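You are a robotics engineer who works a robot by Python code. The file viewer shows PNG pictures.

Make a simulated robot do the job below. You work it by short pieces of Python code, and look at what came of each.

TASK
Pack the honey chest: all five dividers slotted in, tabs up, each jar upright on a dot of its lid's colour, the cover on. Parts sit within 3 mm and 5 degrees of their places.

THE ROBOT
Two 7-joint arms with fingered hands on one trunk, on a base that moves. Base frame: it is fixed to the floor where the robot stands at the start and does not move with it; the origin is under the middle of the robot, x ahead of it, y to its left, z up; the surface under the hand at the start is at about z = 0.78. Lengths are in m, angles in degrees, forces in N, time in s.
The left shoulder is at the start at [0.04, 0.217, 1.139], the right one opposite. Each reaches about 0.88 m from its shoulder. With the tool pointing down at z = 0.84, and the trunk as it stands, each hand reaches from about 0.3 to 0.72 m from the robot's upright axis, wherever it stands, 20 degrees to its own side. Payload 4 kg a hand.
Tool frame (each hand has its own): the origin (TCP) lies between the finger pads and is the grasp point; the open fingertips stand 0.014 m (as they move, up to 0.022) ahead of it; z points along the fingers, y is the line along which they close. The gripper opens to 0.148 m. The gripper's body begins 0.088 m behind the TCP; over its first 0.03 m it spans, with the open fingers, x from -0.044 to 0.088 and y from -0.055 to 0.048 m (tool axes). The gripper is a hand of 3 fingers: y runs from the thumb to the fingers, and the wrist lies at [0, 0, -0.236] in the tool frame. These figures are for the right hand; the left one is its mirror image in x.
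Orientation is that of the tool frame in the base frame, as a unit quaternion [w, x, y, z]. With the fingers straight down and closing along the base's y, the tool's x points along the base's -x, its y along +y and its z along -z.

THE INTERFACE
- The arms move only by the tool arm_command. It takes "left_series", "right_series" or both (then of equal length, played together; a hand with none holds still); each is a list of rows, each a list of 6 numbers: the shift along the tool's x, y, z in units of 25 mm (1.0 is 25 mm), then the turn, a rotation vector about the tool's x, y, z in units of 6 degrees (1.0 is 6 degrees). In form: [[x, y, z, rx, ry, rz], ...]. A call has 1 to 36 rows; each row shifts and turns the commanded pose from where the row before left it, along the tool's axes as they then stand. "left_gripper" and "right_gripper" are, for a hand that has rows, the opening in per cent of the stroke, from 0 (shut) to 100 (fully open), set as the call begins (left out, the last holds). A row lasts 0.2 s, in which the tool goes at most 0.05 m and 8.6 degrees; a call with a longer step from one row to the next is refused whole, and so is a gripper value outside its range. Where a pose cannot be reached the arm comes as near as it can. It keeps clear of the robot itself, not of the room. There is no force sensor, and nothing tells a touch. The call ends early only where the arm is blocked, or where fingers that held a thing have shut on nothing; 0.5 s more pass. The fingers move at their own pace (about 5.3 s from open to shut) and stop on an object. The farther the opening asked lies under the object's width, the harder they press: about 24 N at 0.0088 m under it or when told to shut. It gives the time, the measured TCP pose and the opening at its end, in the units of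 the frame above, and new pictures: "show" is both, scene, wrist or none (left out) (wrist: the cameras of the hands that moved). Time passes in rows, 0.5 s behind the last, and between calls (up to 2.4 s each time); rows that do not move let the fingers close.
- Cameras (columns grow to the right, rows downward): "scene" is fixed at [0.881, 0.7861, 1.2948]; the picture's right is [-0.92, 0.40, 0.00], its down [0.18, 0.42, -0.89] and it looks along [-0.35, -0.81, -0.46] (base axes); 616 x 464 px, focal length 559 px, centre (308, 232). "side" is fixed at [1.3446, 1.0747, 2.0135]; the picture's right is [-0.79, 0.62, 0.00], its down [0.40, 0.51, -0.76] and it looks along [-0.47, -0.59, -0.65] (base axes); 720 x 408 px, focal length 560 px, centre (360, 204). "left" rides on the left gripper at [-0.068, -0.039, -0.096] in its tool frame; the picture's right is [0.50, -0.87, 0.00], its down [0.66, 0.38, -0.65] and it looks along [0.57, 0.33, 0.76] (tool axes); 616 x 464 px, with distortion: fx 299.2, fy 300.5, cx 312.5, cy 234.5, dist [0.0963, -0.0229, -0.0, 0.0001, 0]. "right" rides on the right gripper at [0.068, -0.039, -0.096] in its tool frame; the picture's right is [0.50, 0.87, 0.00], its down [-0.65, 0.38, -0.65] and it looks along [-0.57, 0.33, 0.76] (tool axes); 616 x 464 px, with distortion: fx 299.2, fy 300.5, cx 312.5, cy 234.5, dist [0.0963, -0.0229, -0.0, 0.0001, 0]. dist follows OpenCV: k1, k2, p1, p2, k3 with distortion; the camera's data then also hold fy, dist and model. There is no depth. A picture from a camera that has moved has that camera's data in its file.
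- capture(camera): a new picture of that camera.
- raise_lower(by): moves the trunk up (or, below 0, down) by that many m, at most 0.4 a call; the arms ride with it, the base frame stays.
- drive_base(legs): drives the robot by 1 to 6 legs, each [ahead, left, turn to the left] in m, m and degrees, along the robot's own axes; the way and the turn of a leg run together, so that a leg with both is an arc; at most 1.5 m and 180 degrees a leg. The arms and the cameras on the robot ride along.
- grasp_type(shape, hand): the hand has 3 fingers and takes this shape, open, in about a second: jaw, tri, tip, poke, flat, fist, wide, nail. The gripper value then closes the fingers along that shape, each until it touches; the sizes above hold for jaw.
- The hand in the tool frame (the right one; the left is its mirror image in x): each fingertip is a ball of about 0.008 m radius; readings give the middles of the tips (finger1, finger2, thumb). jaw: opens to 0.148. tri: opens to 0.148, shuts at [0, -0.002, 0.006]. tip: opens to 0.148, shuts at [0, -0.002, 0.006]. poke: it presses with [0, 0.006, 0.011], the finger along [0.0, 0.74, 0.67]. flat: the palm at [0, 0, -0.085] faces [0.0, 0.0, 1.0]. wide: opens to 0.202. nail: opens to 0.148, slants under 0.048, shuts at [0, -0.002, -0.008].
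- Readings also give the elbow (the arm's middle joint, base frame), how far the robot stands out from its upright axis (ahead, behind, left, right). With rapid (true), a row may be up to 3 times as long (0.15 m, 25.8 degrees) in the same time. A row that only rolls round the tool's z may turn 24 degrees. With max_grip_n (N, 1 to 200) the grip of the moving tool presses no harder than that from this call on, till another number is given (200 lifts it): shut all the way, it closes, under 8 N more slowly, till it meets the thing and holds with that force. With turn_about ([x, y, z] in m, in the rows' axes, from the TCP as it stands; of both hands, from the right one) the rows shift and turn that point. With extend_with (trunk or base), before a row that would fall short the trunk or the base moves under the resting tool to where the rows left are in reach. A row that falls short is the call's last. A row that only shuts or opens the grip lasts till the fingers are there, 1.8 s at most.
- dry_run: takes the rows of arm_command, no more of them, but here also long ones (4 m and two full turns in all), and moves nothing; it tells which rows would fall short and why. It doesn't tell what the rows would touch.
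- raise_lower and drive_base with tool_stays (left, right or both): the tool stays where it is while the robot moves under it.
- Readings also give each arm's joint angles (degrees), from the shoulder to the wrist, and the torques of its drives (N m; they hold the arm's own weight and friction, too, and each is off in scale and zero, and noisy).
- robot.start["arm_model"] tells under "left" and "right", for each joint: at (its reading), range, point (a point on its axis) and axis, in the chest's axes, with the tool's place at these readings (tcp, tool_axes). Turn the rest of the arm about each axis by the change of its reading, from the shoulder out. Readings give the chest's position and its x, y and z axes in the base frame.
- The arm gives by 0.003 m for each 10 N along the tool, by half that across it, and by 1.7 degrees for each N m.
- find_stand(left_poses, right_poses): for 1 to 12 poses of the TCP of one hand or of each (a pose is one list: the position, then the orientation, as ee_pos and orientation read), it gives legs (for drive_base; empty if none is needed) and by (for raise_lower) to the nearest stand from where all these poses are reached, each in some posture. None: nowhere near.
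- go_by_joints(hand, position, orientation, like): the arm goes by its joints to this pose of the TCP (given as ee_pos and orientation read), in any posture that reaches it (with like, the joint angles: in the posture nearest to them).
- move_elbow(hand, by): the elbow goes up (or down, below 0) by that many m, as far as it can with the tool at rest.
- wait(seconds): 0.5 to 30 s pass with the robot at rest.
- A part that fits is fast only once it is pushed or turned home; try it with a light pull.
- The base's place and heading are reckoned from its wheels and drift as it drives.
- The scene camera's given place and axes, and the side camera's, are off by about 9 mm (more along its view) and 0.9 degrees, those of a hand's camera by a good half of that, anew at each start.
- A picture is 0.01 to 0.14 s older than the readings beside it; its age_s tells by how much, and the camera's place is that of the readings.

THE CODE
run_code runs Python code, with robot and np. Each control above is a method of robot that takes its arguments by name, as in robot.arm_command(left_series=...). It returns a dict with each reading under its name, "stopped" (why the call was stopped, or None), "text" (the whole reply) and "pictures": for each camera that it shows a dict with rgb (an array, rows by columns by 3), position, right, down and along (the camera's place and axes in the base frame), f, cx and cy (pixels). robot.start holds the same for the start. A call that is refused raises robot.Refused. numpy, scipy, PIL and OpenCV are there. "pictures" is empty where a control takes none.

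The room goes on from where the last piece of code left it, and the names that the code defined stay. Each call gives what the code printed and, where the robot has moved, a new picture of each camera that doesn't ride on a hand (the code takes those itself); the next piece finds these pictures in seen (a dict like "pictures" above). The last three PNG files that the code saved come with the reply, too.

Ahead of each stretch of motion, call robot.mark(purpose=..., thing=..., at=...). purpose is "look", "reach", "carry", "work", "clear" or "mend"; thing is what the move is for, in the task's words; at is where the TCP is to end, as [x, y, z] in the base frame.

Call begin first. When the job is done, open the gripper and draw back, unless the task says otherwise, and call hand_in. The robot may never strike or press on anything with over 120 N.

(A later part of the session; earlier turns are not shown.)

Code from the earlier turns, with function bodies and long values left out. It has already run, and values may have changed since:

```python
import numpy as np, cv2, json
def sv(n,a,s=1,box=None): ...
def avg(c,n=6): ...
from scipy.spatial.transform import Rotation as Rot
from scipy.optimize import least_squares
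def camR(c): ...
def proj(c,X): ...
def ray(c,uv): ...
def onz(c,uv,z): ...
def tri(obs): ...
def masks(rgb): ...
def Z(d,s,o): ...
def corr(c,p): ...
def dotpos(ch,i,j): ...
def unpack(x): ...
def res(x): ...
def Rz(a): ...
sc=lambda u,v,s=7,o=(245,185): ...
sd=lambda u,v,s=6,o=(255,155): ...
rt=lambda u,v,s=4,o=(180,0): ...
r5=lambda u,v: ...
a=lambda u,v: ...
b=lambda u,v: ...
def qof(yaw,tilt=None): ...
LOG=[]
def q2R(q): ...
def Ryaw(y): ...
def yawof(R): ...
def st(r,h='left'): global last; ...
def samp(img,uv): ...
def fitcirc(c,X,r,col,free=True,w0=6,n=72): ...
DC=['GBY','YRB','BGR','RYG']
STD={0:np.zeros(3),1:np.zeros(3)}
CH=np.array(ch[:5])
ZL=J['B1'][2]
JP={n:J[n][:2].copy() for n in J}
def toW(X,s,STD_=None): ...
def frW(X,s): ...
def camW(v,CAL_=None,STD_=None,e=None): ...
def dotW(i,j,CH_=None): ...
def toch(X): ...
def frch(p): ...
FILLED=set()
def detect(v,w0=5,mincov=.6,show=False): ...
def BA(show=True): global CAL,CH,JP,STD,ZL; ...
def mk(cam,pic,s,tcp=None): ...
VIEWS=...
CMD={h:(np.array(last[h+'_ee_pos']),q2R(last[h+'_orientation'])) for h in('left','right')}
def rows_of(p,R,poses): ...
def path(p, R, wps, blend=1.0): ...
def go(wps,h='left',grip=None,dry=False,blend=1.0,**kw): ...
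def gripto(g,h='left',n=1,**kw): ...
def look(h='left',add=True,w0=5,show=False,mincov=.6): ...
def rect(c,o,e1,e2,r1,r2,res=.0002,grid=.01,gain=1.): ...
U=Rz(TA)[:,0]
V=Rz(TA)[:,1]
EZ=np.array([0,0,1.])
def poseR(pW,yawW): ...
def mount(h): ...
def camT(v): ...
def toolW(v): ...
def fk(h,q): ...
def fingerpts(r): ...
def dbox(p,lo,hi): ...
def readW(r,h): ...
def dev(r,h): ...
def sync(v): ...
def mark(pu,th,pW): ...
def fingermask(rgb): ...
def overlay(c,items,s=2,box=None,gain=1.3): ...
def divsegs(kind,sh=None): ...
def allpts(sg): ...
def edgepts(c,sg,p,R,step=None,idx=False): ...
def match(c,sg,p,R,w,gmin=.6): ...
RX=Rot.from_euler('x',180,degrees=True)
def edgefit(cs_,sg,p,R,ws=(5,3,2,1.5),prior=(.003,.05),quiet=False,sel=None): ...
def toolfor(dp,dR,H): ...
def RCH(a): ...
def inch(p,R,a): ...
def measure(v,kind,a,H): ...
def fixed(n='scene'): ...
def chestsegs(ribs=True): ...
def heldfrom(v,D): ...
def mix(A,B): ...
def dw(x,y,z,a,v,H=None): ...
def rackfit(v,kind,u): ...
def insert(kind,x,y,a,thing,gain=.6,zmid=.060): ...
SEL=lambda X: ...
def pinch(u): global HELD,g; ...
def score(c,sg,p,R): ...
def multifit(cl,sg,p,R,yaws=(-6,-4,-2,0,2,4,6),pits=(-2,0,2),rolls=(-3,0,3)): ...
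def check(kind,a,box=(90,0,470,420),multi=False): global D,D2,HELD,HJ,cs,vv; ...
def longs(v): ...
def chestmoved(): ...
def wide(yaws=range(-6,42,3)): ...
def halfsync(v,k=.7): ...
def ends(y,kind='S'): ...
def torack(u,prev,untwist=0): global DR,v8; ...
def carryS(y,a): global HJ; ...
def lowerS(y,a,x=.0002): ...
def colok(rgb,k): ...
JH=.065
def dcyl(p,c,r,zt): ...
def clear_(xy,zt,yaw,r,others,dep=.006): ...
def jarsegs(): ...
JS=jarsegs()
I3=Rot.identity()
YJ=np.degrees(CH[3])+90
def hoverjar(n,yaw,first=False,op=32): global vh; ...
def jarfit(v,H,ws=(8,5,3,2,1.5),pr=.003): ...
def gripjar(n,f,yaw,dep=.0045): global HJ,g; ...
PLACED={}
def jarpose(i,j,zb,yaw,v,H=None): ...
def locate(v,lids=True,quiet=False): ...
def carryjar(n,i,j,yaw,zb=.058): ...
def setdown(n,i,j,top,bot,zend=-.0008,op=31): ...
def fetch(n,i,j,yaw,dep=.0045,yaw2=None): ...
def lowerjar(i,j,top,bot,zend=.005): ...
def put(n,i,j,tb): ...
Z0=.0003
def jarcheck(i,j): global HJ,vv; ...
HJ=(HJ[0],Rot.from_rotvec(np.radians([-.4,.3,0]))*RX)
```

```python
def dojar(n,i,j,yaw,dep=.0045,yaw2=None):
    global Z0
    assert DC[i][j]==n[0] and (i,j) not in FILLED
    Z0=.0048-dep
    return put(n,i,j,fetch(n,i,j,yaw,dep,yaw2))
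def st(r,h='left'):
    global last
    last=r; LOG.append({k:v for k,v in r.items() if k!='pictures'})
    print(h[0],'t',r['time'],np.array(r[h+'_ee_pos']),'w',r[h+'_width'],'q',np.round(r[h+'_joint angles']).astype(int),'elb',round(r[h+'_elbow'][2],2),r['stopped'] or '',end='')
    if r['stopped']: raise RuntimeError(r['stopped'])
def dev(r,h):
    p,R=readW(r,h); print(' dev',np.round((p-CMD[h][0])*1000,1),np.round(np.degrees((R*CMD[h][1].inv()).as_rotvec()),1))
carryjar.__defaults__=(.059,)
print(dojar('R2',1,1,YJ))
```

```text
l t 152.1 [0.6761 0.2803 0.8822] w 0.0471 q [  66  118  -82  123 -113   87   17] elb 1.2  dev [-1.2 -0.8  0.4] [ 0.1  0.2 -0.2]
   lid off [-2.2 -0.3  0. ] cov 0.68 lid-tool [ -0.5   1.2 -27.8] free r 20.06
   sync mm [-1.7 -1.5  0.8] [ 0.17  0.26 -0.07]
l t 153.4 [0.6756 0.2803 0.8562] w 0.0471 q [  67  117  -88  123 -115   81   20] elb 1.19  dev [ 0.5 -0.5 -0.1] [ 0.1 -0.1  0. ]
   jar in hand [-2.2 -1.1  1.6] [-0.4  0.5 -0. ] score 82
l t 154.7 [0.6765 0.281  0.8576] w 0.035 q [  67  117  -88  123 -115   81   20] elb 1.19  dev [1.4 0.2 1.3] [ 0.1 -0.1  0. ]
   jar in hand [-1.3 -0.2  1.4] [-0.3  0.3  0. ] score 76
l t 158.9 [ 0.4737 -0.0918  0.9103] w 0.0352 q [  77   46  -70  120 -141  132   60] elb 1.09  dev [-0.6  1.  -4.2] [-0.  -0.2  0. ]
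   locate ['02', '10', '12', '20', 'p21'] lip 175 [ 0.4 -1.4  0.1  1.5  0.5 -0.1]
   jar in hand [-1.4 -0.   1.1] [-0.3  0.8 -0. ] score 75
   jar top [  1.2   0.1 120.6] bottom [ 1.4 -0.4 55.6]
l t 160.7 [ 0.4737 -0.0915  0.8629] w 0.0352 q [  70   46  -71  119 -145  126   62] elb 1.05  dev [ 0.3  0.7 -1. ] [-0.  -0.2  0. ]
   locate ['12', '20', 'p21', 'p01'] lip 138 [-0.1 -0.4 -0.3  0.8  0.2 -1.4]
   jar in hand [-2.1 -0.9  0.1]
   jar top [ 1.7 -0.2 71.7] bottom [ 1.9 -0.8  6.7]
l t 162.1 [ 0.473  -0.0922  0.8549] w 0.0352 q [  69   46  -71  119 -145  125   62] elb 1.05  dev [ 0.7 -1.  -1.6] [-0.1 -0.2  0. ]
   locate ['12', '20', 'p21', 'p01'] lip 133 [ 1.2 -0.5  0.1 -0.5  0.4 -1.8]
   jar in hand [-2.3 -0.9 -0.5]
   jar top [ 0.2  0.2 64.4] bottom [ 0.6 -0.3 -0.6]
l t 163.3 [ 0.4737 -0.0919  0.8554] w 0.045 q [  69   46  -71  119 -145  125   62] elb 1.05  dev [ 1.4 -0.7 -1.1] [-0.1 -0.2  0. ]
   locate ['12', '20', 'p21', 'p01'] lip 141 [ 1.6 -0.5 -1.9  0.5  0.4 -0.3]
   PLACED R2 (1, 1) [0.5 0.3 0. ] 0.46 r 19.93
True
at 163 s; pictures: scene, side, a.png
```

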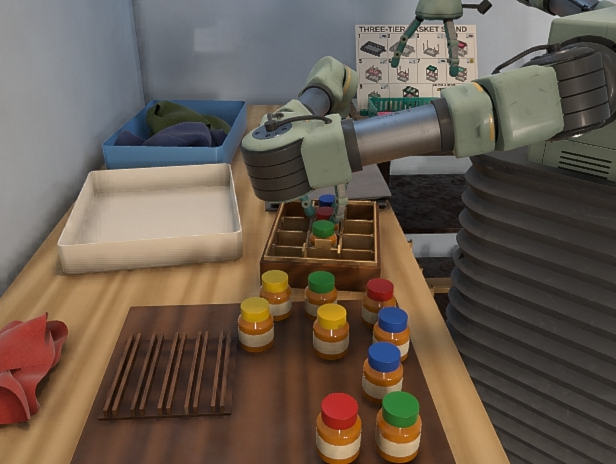

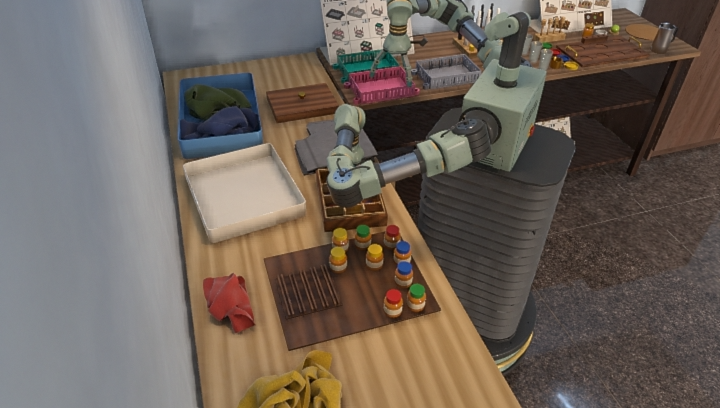

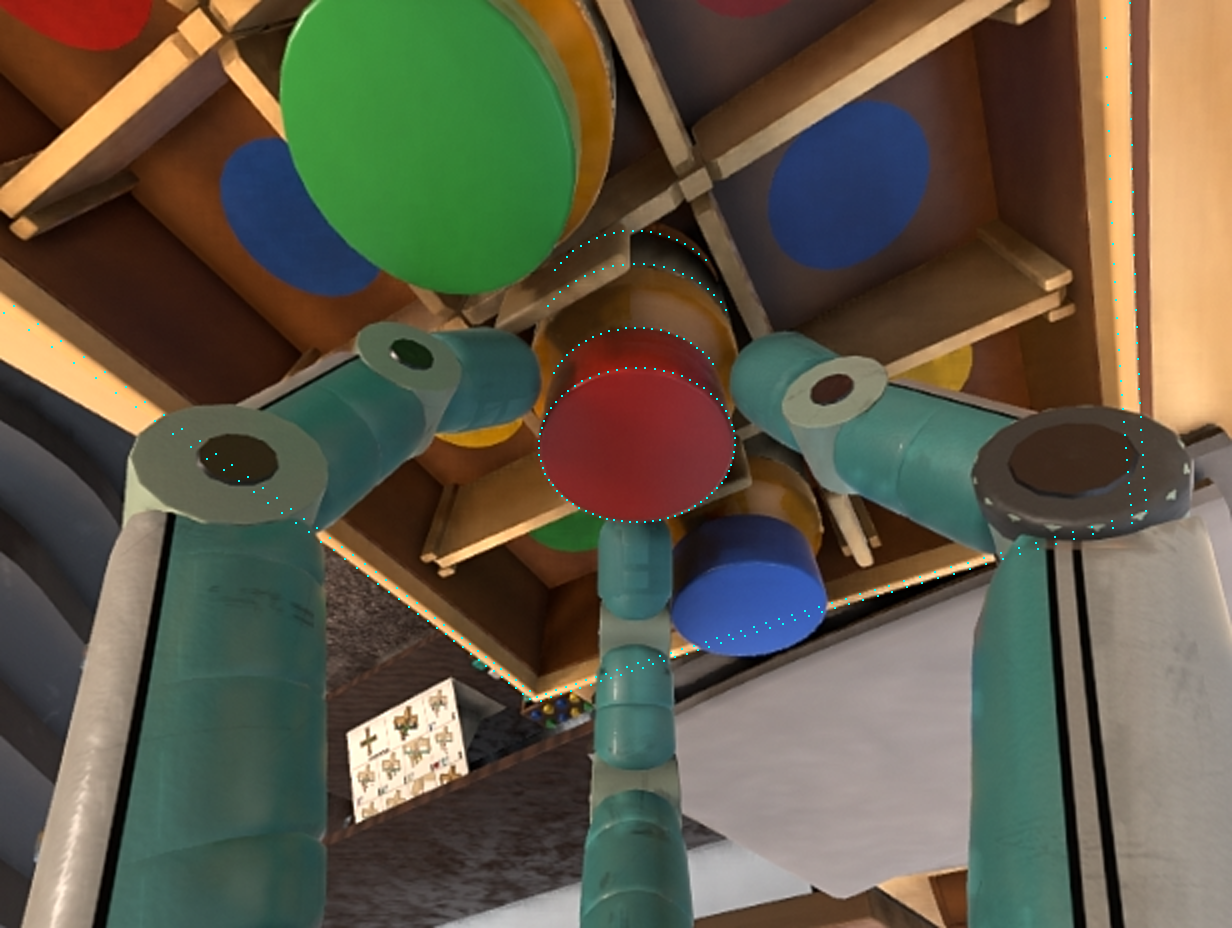

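```python
print(dojar('Y2',3,1,YJ))
```

```text
l t 166.5 [0.6983 0.1602 0.8824] w 0.0462 q [  62   98  -70  116 -120   98   25] elb 1.16  dev [3.4 1.7 0.6] [-0.1 -0.3 -0.1]
   lid off [1.6 1.6 0. ] cov 0.65 lid-tool [ -1.6  -0.4 -25.9] free r 19.77
   sync mm [ 3.2  2.  -1.1] [-0.08 -0.4  -0.19]
l t 167.7 [0.6957 0.1579 0.8557] w 0.0462 q [  61   97  -73  115 -120   93   28] elb 1.15  dev [-0.9 -2.2 -0.6] [0.1 0.2 0. ]
   jar in hand [-0.2  0.9  2.2] [-0.1  0.4  0. ] score 89
l t 168.9 [0.6957 0.1579 0.8554] w 0.0339 q [  61   97  -73  115 -120   93   28] elb 1.15  dev [-0.9 -2.2 -0.9] [0.  0.2 0. ]
   jar in hand [-0.5  1.   0.9] [-0.3  0.5  0. ] score 78
l t 172.3 [0.5305 0.0127 0.9148] w 0.0344 q [  67   66  -58  131 -138  131   52] elb 1.09  dev [-2.  -2.4  0.7] [-0.1  0.3  0.4]
   locate ['22', '30', '32', 'p01', 'p11'] lip 275 [ 0.1 -0.  -0.6  0.7  1.1 -0.3]
   jar in hand [0.3 1.2 0.9] [ 0.1 -0.2  0. ] score 77
   jar top [  0.9  -3.6 123.3] bottom [ 1.1 -3.  58.3]
l t 174.2 [0.5314 0.0156 0.8595] w 0.0344 q [  58   66  -60  132 -142  123   56] elb 1.06  dev [-1.6 -2.3 -1.3] [0.  0.1 0.3]
   locate ['32', 'p21', 'p01', 'p11'] lip 198 [ 0.2 -0.2  0.2  0.8  1.4  0.7]
   jar in hand [-0.4  0.9  0.5]
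   jar top [-0.1 -0.6 69.6] bottom [ 0.3 -0.   4.6]
l t 175.1 [0.5312 0.016  0.8555] w 0.0344 q [  57   66  -60  131 -142  122   56] elb 1.06  dev [-1.9 -2.1  0.2] [-0.  -0.   0.3]
   locate ['32', 'p21', 'p01', 'p11'] lip 210 [ 0.6 -1.2  0.3  0.1  0.8 -0.5]
   jar in hand [-0.5  0.9  0.4]
   jar top [ 0.3  0.  65.6] bottom [0.8 0.7 0.6]
l t 176.3 [0.5323 0.0162 0.856 ] w 0.0441 q [  57   66  -60  131 -142  122   56] elb 1.06  dev [-0.8 -1.9  0.7] [-0.  -0.   0.3]
   locate ['32', 'p21', 'p01', 'p11'] lip 210 [ 0.5 -0.4 -0.8  0.3 -0.4 -1.7]
   PLACED Y2 (3, 1) [0.5 0.1 0. ] 0.47 r 19.86
True
at 176 s; pictures: scene, side, a.png
```

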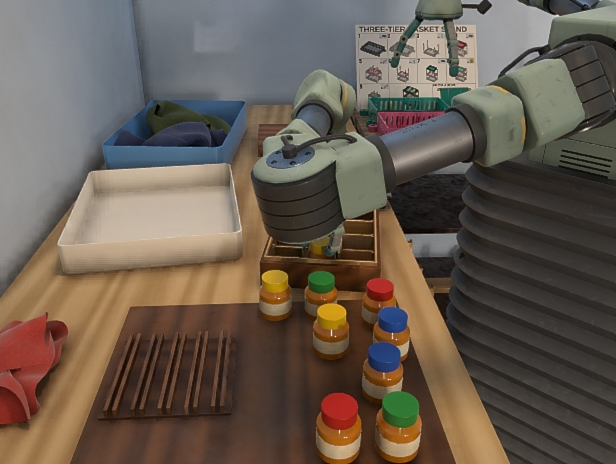

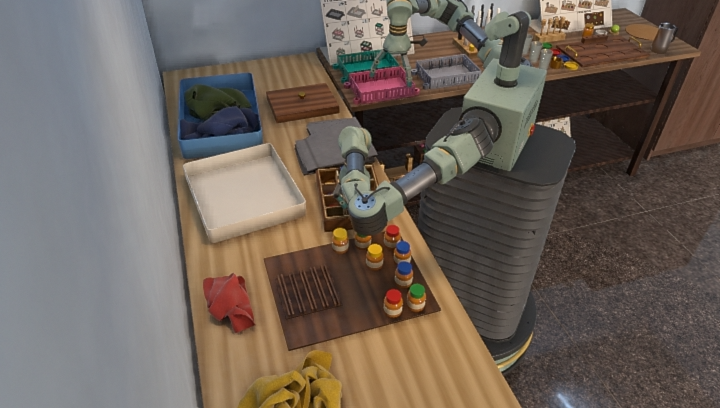

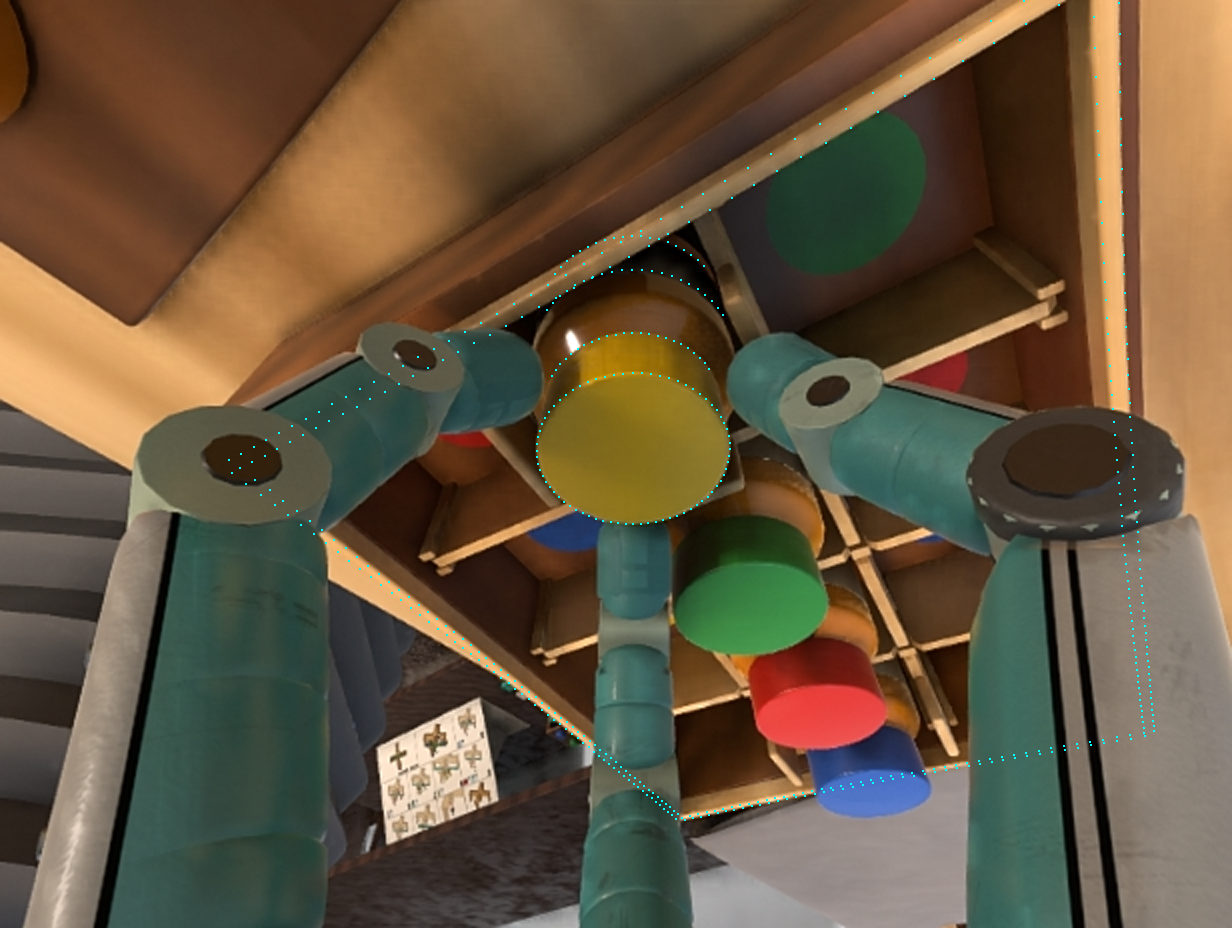

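```python
print(dojar('Y1',0,2,YJ+3,dep=.006))
```

```text
l t 178.5 [0.6426 0.0962 0.882 ] w 0.0447 q [  54   88  -57  122 -127  108   40] elb 1.13  dev [-2.  -1.5  0.2] [0.4 0.2 0. ]
   lid off [-0.3  1.   0. ] cov 0.57 lid-tool [  2.2   2.8 -27.1] free r 19.5
   sync mm [-2.4 -1.8  0.1] [ 0.35  0.18 -0.02]
l t 180.0 [0.6428 0.0984 0.8541] w 0.0447 q [  51   88  -59  122 -127  100   43] elb 1.13  dev [-1.5 -0.3 -0.7] [-0.3 -0.2  0. ]
   jar in hand [-0.7  0.9 -0.7] [-0.4  0.2 -0. ] score 86
l t 181.1 [0.6427 0.0986 0.8537] w 0.0354 q [  51   88  -59  122 -127  100   43] elb 1.13  dev [-1.6 -0.1 -1.1] [-0.3 -0.2  0. ]
   jar in hand [ 0.2  0.5 -1.4] [-0.6  0.   0. ] score 75
l t 185.4 [ 0.5033 -0.1747  0.9123] w 0.0357 q [  80   39  -72   99 -143  128   52] elb 1.1  dev [ 2.1 -0.7  0.5] [-0.   0.1  0.1]
   locate ['10', '12', 'p11'] lip 106 [ 1.6 -0.7 -0.6  0.9  0.4 -1.3]
   jar in hand [ 0.3  0.8 -0.9] [-0.3 -0.2  0. ] score 79
   jar top [  2.9   0.7 122.5] bottom [ 3.1  0.8 57.5]
l t 187.3 [ 0.5003 -0.1735  0.8582] w 0.0357 q [  74   38  -72   99 -145  123   55] elb 1.06  dev [ 1.5 -0.1 -1. ] [-0.   0.1  0.1]
   locate ['12', 'p01', 'p11'] lip 83 [ 1.3 -1.4  0.1  0.3  1.4  0.4]
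   jar in hand [-0.2  0.6 -2.1]
   jar top [-0.4 -0.6 71.4] bottom [-0.3 -0.4  6.4]
l t 188.3 [ 0.5014 -0.1749  0.8533] w 0.0357 q [  73   38  -72   99 -145  122   55] elb 1.06  dev [ 2.2 -1.7  1.3] [-0.   0.1  0.1]
   locate ['12', 'p01', 'p11'] lip 89 [ 1.8 -1.2 -1.1  0.1  0.9  0.3]
   jar in hand [-0.3  0.6 -2.1]
   jar top [ 1.6  0.2 65.2] bottom [1.7 0.4 0.2]
l t 189.6 [ 0.5013 -0.1734  0.8533] w 0.0458 q [  73   38  -72   99 -145  122   55] elb 1.06  dev [ 2.1 -0.2  1.3] [-0.   0.1  0.1]
   locate ['12', 'p01', 'p11'] lip 88 [ 1.  -1.2 -0.6 -0.   0.6  0.4]
   PLACED Y1 (0, 2) [1.9 0.7 0. ] 0.53 r 19.74
True
at 190 s; pictures: scene, side, a.png
```

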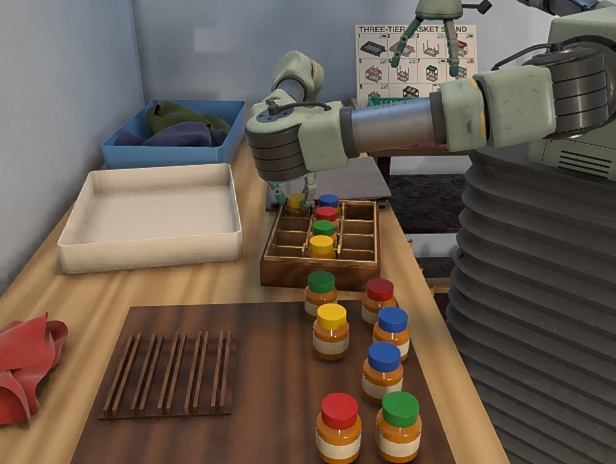

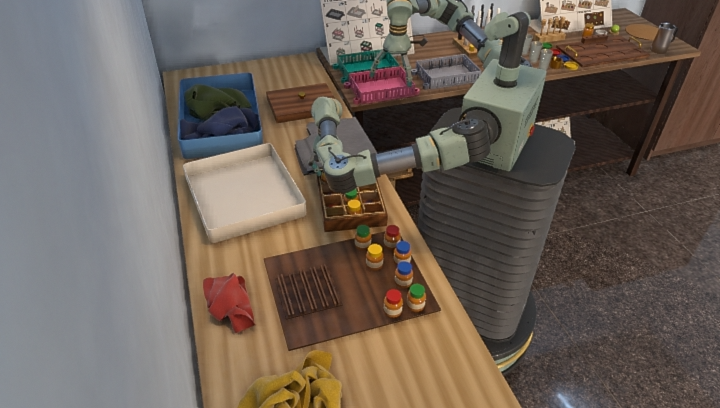

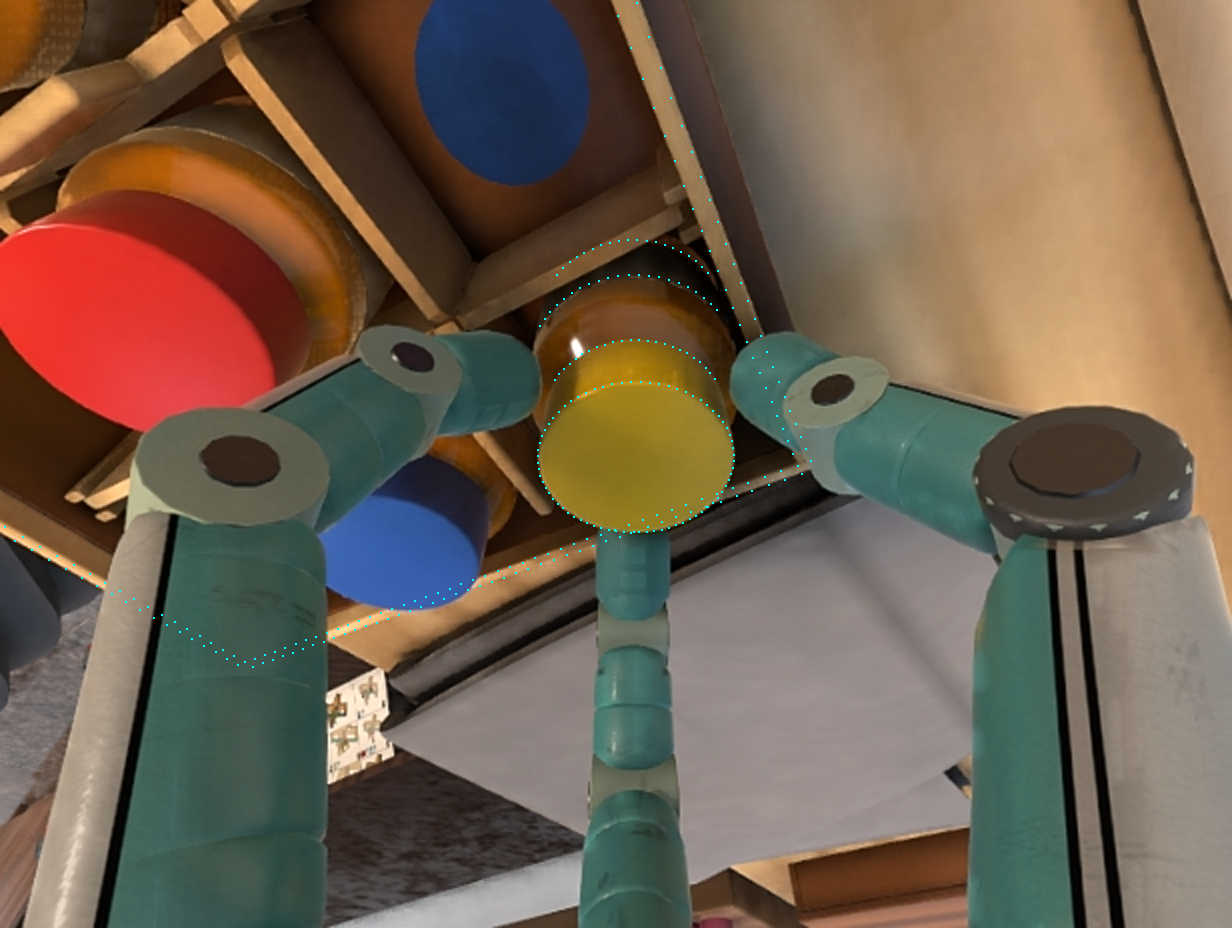

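```python
def survey(cl):
    for k in sorted(PLACED):
        X=dotW(*k)+EZ*JH; s='%s %s hand %s'%(k,DC[k[0]][k[1]],np.round((toch(PLACED[k])-toch(X))[:2]*1000,1))
        for c in cl:
            f=fitcirc(c,PLACED[k],.0199,DC[k[0]][k[1]],w0=3.5,free=False)
            s+=' | '+('%s %.2f'%(np.round((toch(f['X'])-toch(X))[:2]*1000,1),f['cov']) if f else '-')
        print(s)
cs=fixed(); survey([cs,camW(vv)])
sv('a.png',overlay(cs,[(JS[:36],dotW(*k)+EZ*JH,I3) for k in PLACED],10,(265,180,385,270)))
```

```text
(0, 1) B hand [-0.3  0.8] | [-0.2  0.7] 0.89 | [-0.4  1. ] 0.47
(0, 2) Y hand [1.9 0.7] | - | [1.6 0.1] 0.54
(1, 1) R hand [0.5 0.3] | [ 0.2 -0.5] 0.71 | [0.3 0.4] 0.64
(2, 1) G hand [1.7 0.3] | [ 1.8 -0.8] 0.49 | -
(3, 1) Y hand [0.5 0.1] | [ 0.5 -0.7] 0.79 | -
at 190 s; pictures: a.png
```

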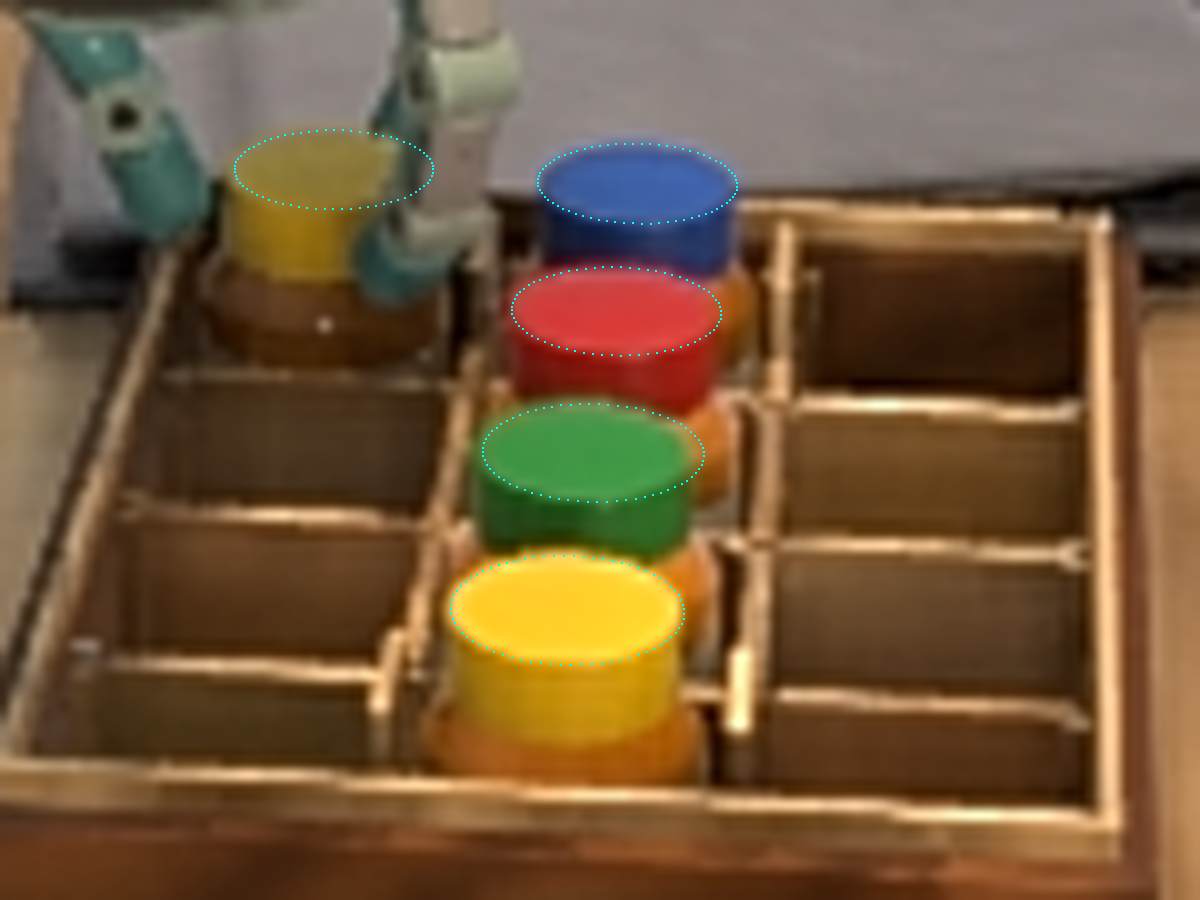

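```python
p,R=CMD['left']; mark('clear','yellow jar',np.r_[p[:2],.94])
go([(p+EZ*.02,R,.015),(np.r_[p[:2],.94],R,.03)])
x,y,hd=last['robot x, y, heading']; tgt=frW(.012*U+.05*V,1); th=np.radians(-20-np.degrees(STD[1][2])-hd)
chord=Rz(-np.radians(hd))[:2,:2]@(tgt[:2]-[x,y]); tw=Rz(-th/2)[:2,:2]@chord*(th/2)/np.sin(th/2); print(tw,np.degrees(th))
pe=tgt+Rz(th)@(np.array(last['left_ee_pos'])-[x,y,0]); robot.mark(purpose='reach',thing='blue jar',at=[float(a) for a in pe])
r=robot.drive_base(legs=[[float(tw[0]),float(tw[1]),float(np.degrees(th))]]); st(r); print(r['text'])
STD[2]=STD[1].copy(); S=2
vl=look(add=False); vr=look('right',add=False)
sv('a.png',overlay(camW(vl),[(chestsegs(False),CH[:3],RCH(0))]+[(JS[:36],X,I3) for X in PLACED.values()],2)); sv('b.png',overlay(camW(vr),[(chestsegs(False),CH[:3],RCH(0))]+[(JS[:36],X,I3) for X in PLACED.values()],2))
```

```text
l t 191.4 [ 0.5009 -0.1744  0.9406] w 0.0461 q [  84   38  -73   99 -140  130   52] elb 1.12  dev [ 1.7 -1.2  0.6] [-0.   0.1  0.1]
[ 0.0657 -0.1667] 45.57049344631684
l t 194.3 [0.5856 0.0634 0.942 ] w 0.0461 q [  84   38  -73   99 -140  130   52] elb 1.12 time: 194.3
left_ee_pos: [0.5856, 0.0634, 0.942]
left_orientation: [-0.003, 0.823, -0.568, 0.004]
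left_width: 0.0461
left_shape: jaw
left_fingertips: [[-0.0269, 0.015, 0.0059], [0.0269, 0.015, 0.0057], [-0.0001, -0.031, 0.0065]]
left_joint angles: [84.4, 38.5, -73.4, 98.8, -140.2, 130.1, 51.9]
left_joint torques: [17.69, 0.16, 7.3, -0.49, -0.28, -0.09, 0.2]
left_elbow: [0.4953, 0.3252, 1.1153]
right_ee_pos: [0.397, -0.2306, 1.0814]
right_orientation: [-0.001, 0.166, 0.986, 0.0]
right_width: 0.1478
right_shape: jaw
right_fingertips: [[0.0715, 0.0413, 0.0059], [-0.0701, 0.0412, 0.0059], [-0.0004, -0.082, 0.0059]]
right_joint angles: [107.1, 32.6, -78.5, 107.2, -118.3, 132.6, 120.0]
right_joint torques: [18.27, -2.64, 5.34, -3.48, -0.27, 0.03, -0.2]
right_elbow: [0.2345, -0.4419, 1.2406]
trunk travel left (down, up): [-0.308, 0.198]
robot x, y, heading: [0.0352, 0.0347, -19.1]
stands out: [0.575, 0.276, 0.496, 0.456]
chest position: [0.0382, 0.036, 1.136]
chest axes: [[0.9449, -0.3273, -0.0049], [0.3273, 0.9449, -0.0001], [0.0047, -0.0015, 1.0]]
at 194 s; pictures: scene, side, a.png, b.png
```

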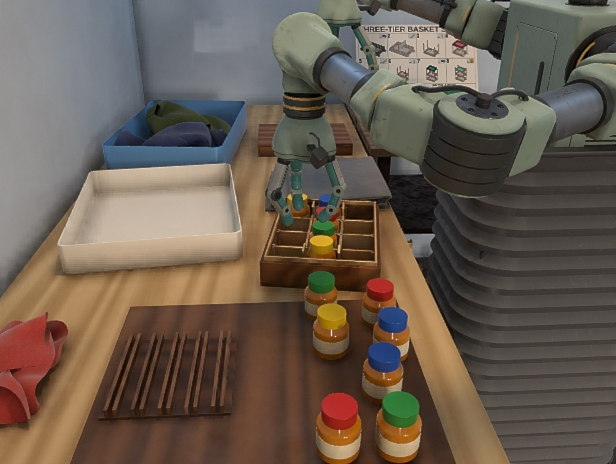

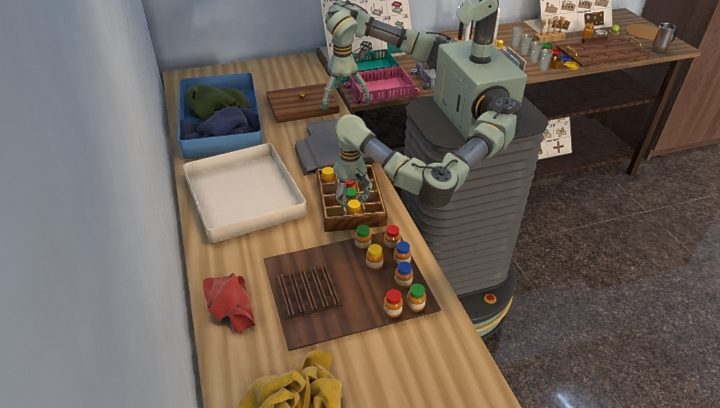

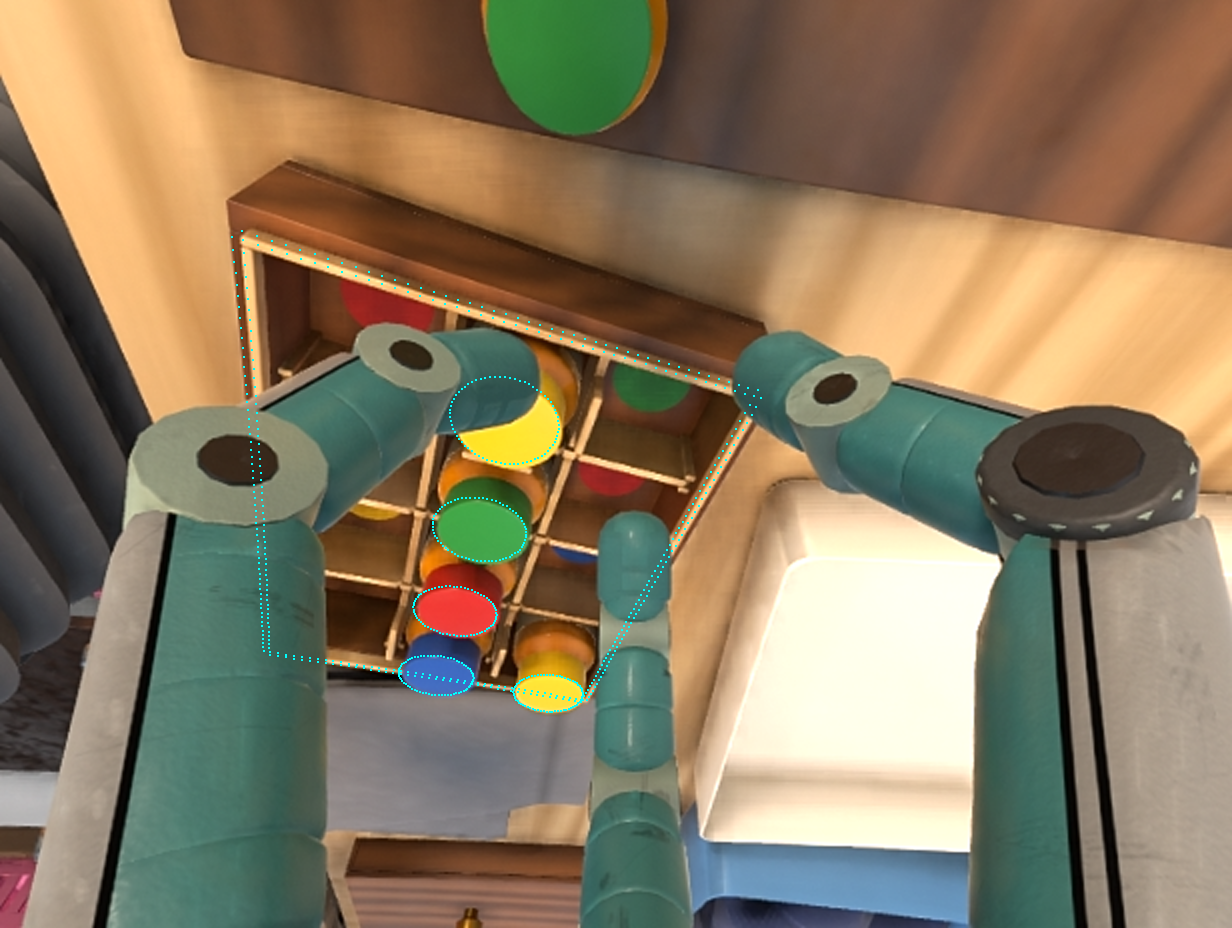

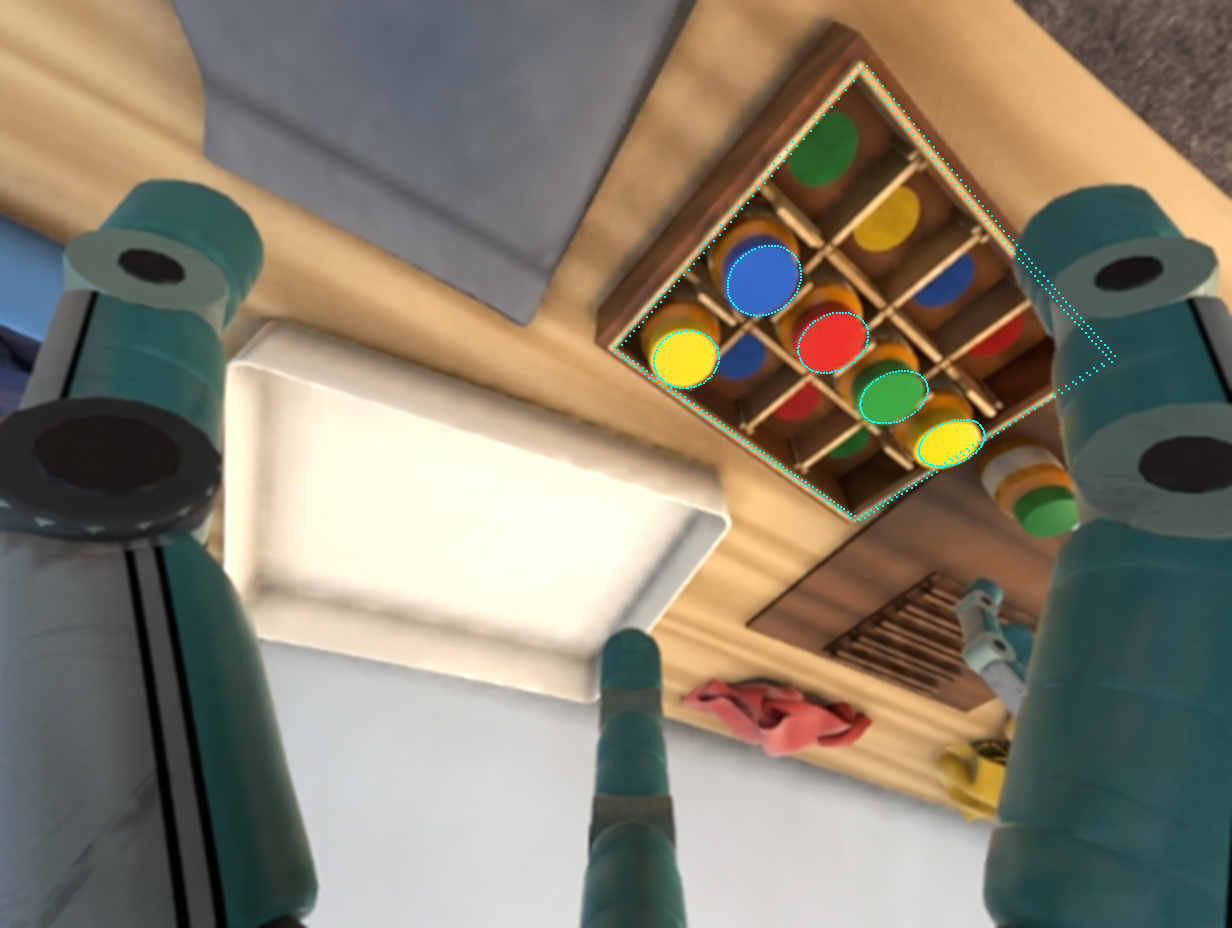

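```python
for it_ in range(5):
    vl.pop('e',None); vr.pop('e',None); locate(vl,quiet=it_<4); locate(vr,quiet=it_<4)
    A=[];B=[]
    for v,wt in((vl,3),(vr,1)):
        c1_=camW(v); c0_=camW(v,e=np.zeros(6))
        for X in [dotW(i,j)+EZ*.05 for i in(0,3) for j in(0,2)]*wt:
            A.append(frW(c0_['position']+camR(c0_).T@camR(c1_)@(X-c1_['position']),2)); B.append(X)
    STD[2]=least_squares(lambda t:(toW(np.array(A),2,{2:t})-np.array(B))[:,:2].ravel()*1000,STD[2]).x
print(STD)
for v in(vl,vr): v.pop('e'); locate(v); CMD[v['cam']]=toolW(v); print(CMD[v['cam']][0],yawof(CMD[v['cam']][1]))
survey([fixed(),camW(vl),camW(vr)])
cS,cD=camW(VIEWS[0]),camW(VIEWS[1]); a=lambda u,v:(cS,np.array([248,110])+np.array([u,v])/10); b=lambda u,v:(cD,np.array([255,70])+np.array([u,v])/10)
KN=tri([a(556,152),b(468,236)])[0]; print(KN)
go([(KN+EZ*.13,Ryaw(-20),.045),(KN,Ryaw(-20),.045),(KN+EZ*.12,Ryaw(-20),.045),(frch([0,0,.95]),Ryaw(60),.045),(frch([0,0,.88]),Ryaw(60),.045)],h='right',dry=True)
go([(np.r_[JP['R3'],.91],Ryaw(YJ),.045),(np.r_[JP['R3'],.85],Ryaw(YJ),.045),(dotW(1,2)+EZ*.15,Ryaw(YJ),.045),(dotW(0,0)+EZ*.065,Ryaw(YJ+60),.045)],dry=True)
```

```text
locate ['22', '32', 'p21', 'p01', 'p11', 'p31', 'p02', 'G1'] lip 202 [ 0.3  0.2  0.6 -1.4  0.6 -1.4]
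   locate ['00', '10', '12', '20', '22', '30', '32', 'p21', 'p01', 'p11', 'p31', 'p02', 'G1'] lip 349 [ 0.4 -0.9 -0.3 -0.1 -0.1  4.3]
{0: array([0., 0., 0.]), 1: array([-0.0031, -0.0036, -0.0169]), 2: array([-0.0038, -0.0008, -0.012 ])}
   locate ['22', '32', 'p21', 'p01', 'p11', 'p31', 'p02', 'G1'] lip 202 [ 0.3  0.2  0.6 -1.4  0.6 -1.4]
[0.5841 0.0601 0.9403] [110.0058   0.0808  -0.5511]
   locate ['00', '10', '12', '20', '22', '30', '32', 'p21', 'p01', 'p11', 'p31', 'p02', 'G1'] lip 349 [ 0.4 -0.9 -0.3 -0.2 -0.1  4.2]
[ 0.3915 -0.2311  1.0808] [-19.5498   0.1203  -0.0901]
(0, 1) B hand [-0.3  0.8] | [-0.4  0.1] 0.44 | [-0.1  1.1] 0.88 | [-0.1  0.9] 0.74
(0, 2) Y hand [1.9 0.7] | [1.9 0.6] 0.46 | [2.  0.8] 0.96 | [1.6 0.7] 0.85
(1, 1) R hand [0.5 0.3] | [ 0.6 -1.6] 0.29 | [0.5 0.2] 0.83 | [0.3 0.4] 0.76
(2, 1) G hand [1.7 0.3] | [ 2.3 -0. ] 0.56 | [1.7 0.1] 0.85 | [1.6 0.5] 0.74
(3, 1) Y hand [0.5 0.1] | [ 0.5 -0.7] 0.83 | [ 0.5 -0.2] 0.49 | [0.6 0.4] 0.90
[ 0.2721 -0.6827  0.8409]
35 every row is in reach
right fingertips at the last pose, as now bent (base frame): [[0.418, -0.107, 0.877], [0.488, 0.016, 0.877], [0.56, -0.106, 0.877]]
30 every row is in reach
left fingertips at the last pose, as now bent (base frame): [[0.364, -0.103, 0.849], [0.393, -0.149, 0.849], [0.418, -0.102, 0.849]]
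at 194 s; pictures: scene, side
```

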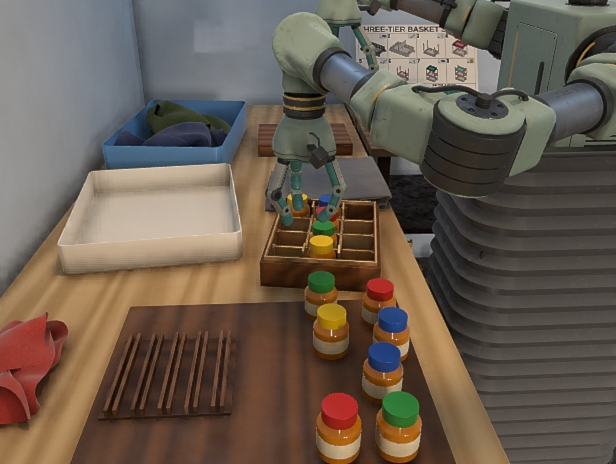

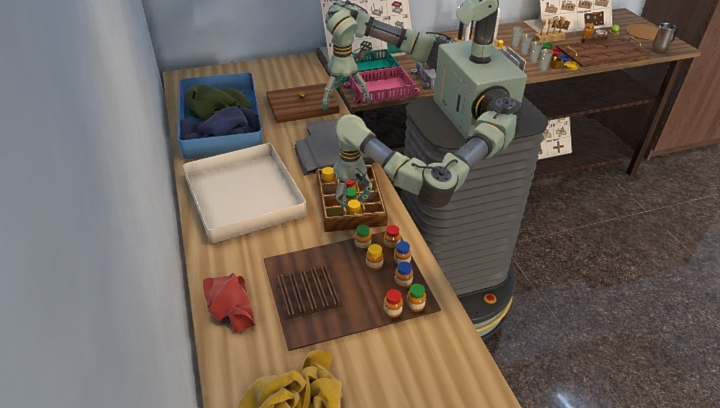

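```python
import inspect
def go2(wl,wr,gl=None,gr=None,dry=False,blend=1.0,**kw):
    a={}; ps={}
    for h,w in (('left',wl),('right',wr)):
        p,R=CMD[h]; ps[h]=path(p,R,w,blend); a[h+'_series']=rows_of(p,R,ps[h])
    n=max(len(a['left_series']),len(a['right_series'])); print(len(a['left_series']),len(a['right_series']))
    for h in ps: a[h+'_series']+=[[0.]*6]*(n-len(a[h+'_series']))
    if dry: print(robot.dry_run(**a)['text']); return
    if gl is not None: a['left_gripper']=gl
    if gr is not None: a['right_gripper']=gr
    r=robot.arm_command(**a,**kw)
    for h in ps: CMD[h]=ps[h][-1]
    for h in ps: st(r,h); dev(r,h)
    return r
n='B2'; X=np.r_[JP[n],ZL]
wl=[(np.r_[X[:2],.915],Ryaw(YJ),.035),(X+EZ*.027,Ryaw(YJ),.02)]
wr=[(KN+EZ*.13,Ryaw(-20),.045)]
go2(wl,wr,dry=True)
c=fixed('side'); sv('b.png',c['rgb'],2)
```

```text
11 13
every row is in reach
left fingertips at the last pose, as now bent (base frame): [[0.577, 0.344, 0.876], [0.552, 0.296, 0.877], [0.605, 0.299, 0.877]]
right fingertips at the last pose, as now bent (base frame): [[0.227, -0.62, 0.966], [0.361, -0.667, 0.966], [0.253, -0.759, 0.966]]
at 194 s; pictures: scene, side, b.png
```

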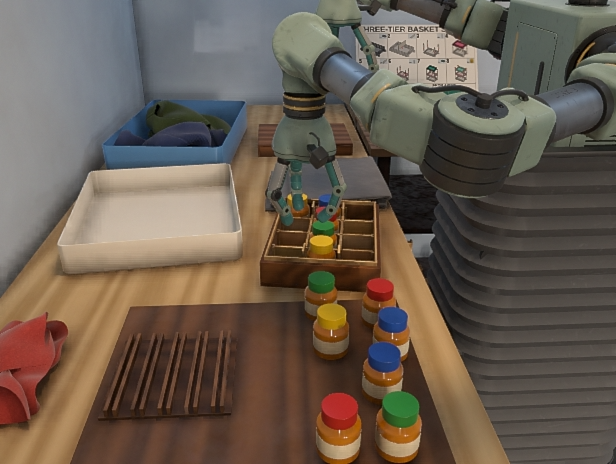

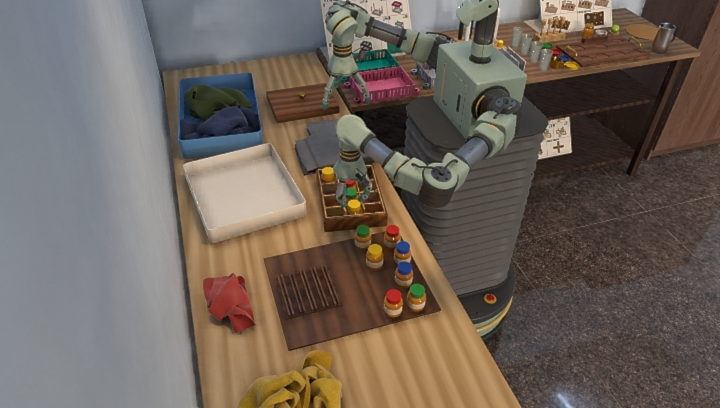

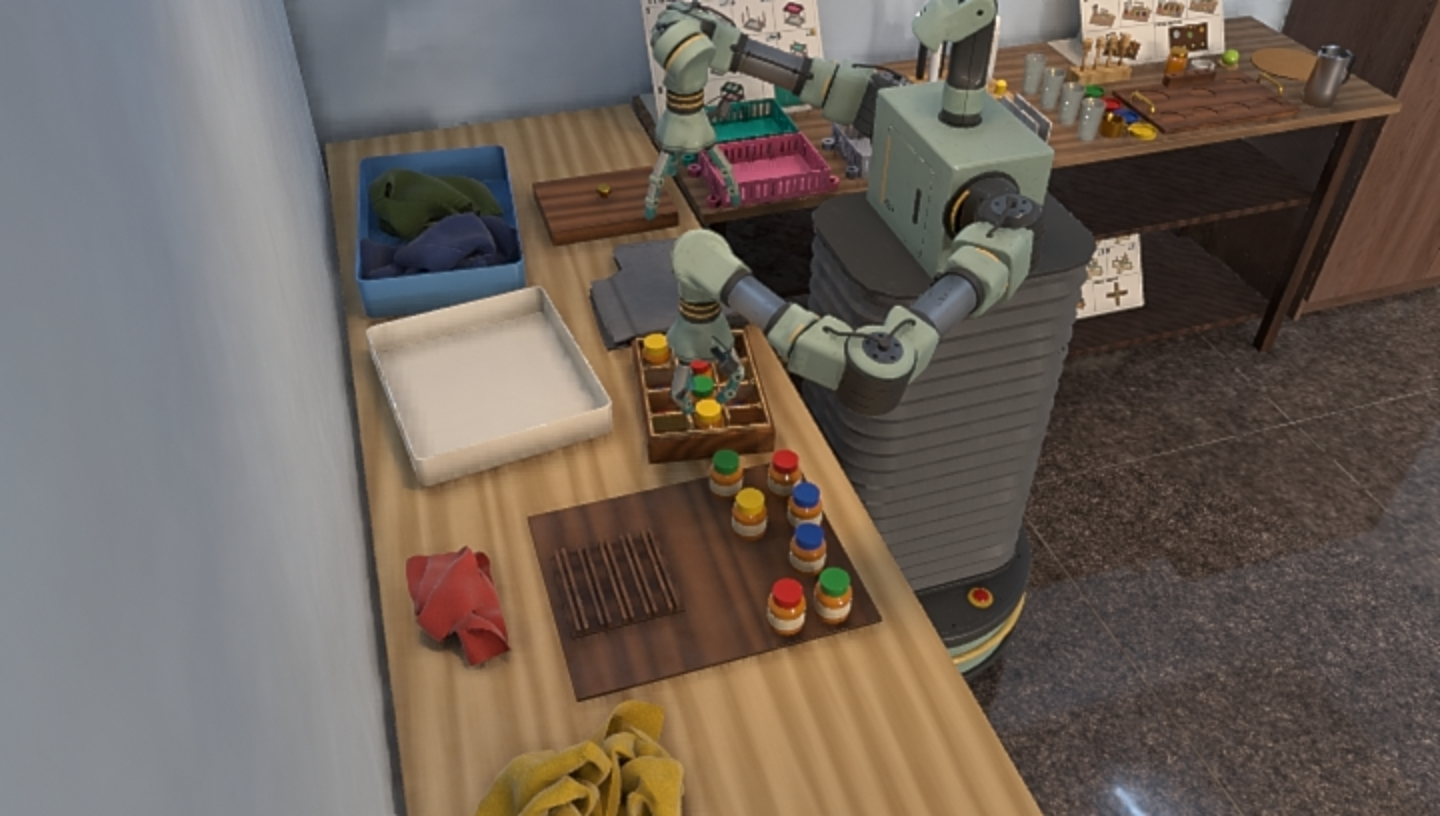

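```python
mark('reach','blue jar',X)
go2(wl,wr,gr=31)
vh=look(add=False); c=camW(vh); f=fitcirc(c,X,.0199,n[0],w0=10,free=False)
print('   lid off',np.round((f['X']-X)*1000,1),'cov',round(f['cov'],2),'lid-tool',np.round((f['X']-toolW(vh)[0])*1000,1),'free r',round(fitcirc(c,f['X'],.0199,n[0],w0=4)['r']*1000,2))
sv('a.png',overlay(c,[(JS,f['X'],I3)],2))
sv('b.png',avg('right',4)['rgb'],2)
```

```text
11 13
l t 198.4 [0.5781 0.312  0.8835] w 0.0461 q [  81   74  -82  106 -128  110  -12] elb 1.12  dev [-0.7  0.2  1.7] [ 0.2 -0.   0.1]
r t 198.4 [ 0.2807 -0.6804  0.9717] w 0.0443 q [ 106   69 -100   65 -128  120   46] elb 1.18  dev [-3.4  4.2  0.8] [ 0.2 -0.  -0.1]
   lid off [-1.1  1.9  0. ] cov 0.69 lid-tool [  1.3   1.2 -27. ] free r 19.86
at 198 s; pictures: scene, side, a.png, b.png
```

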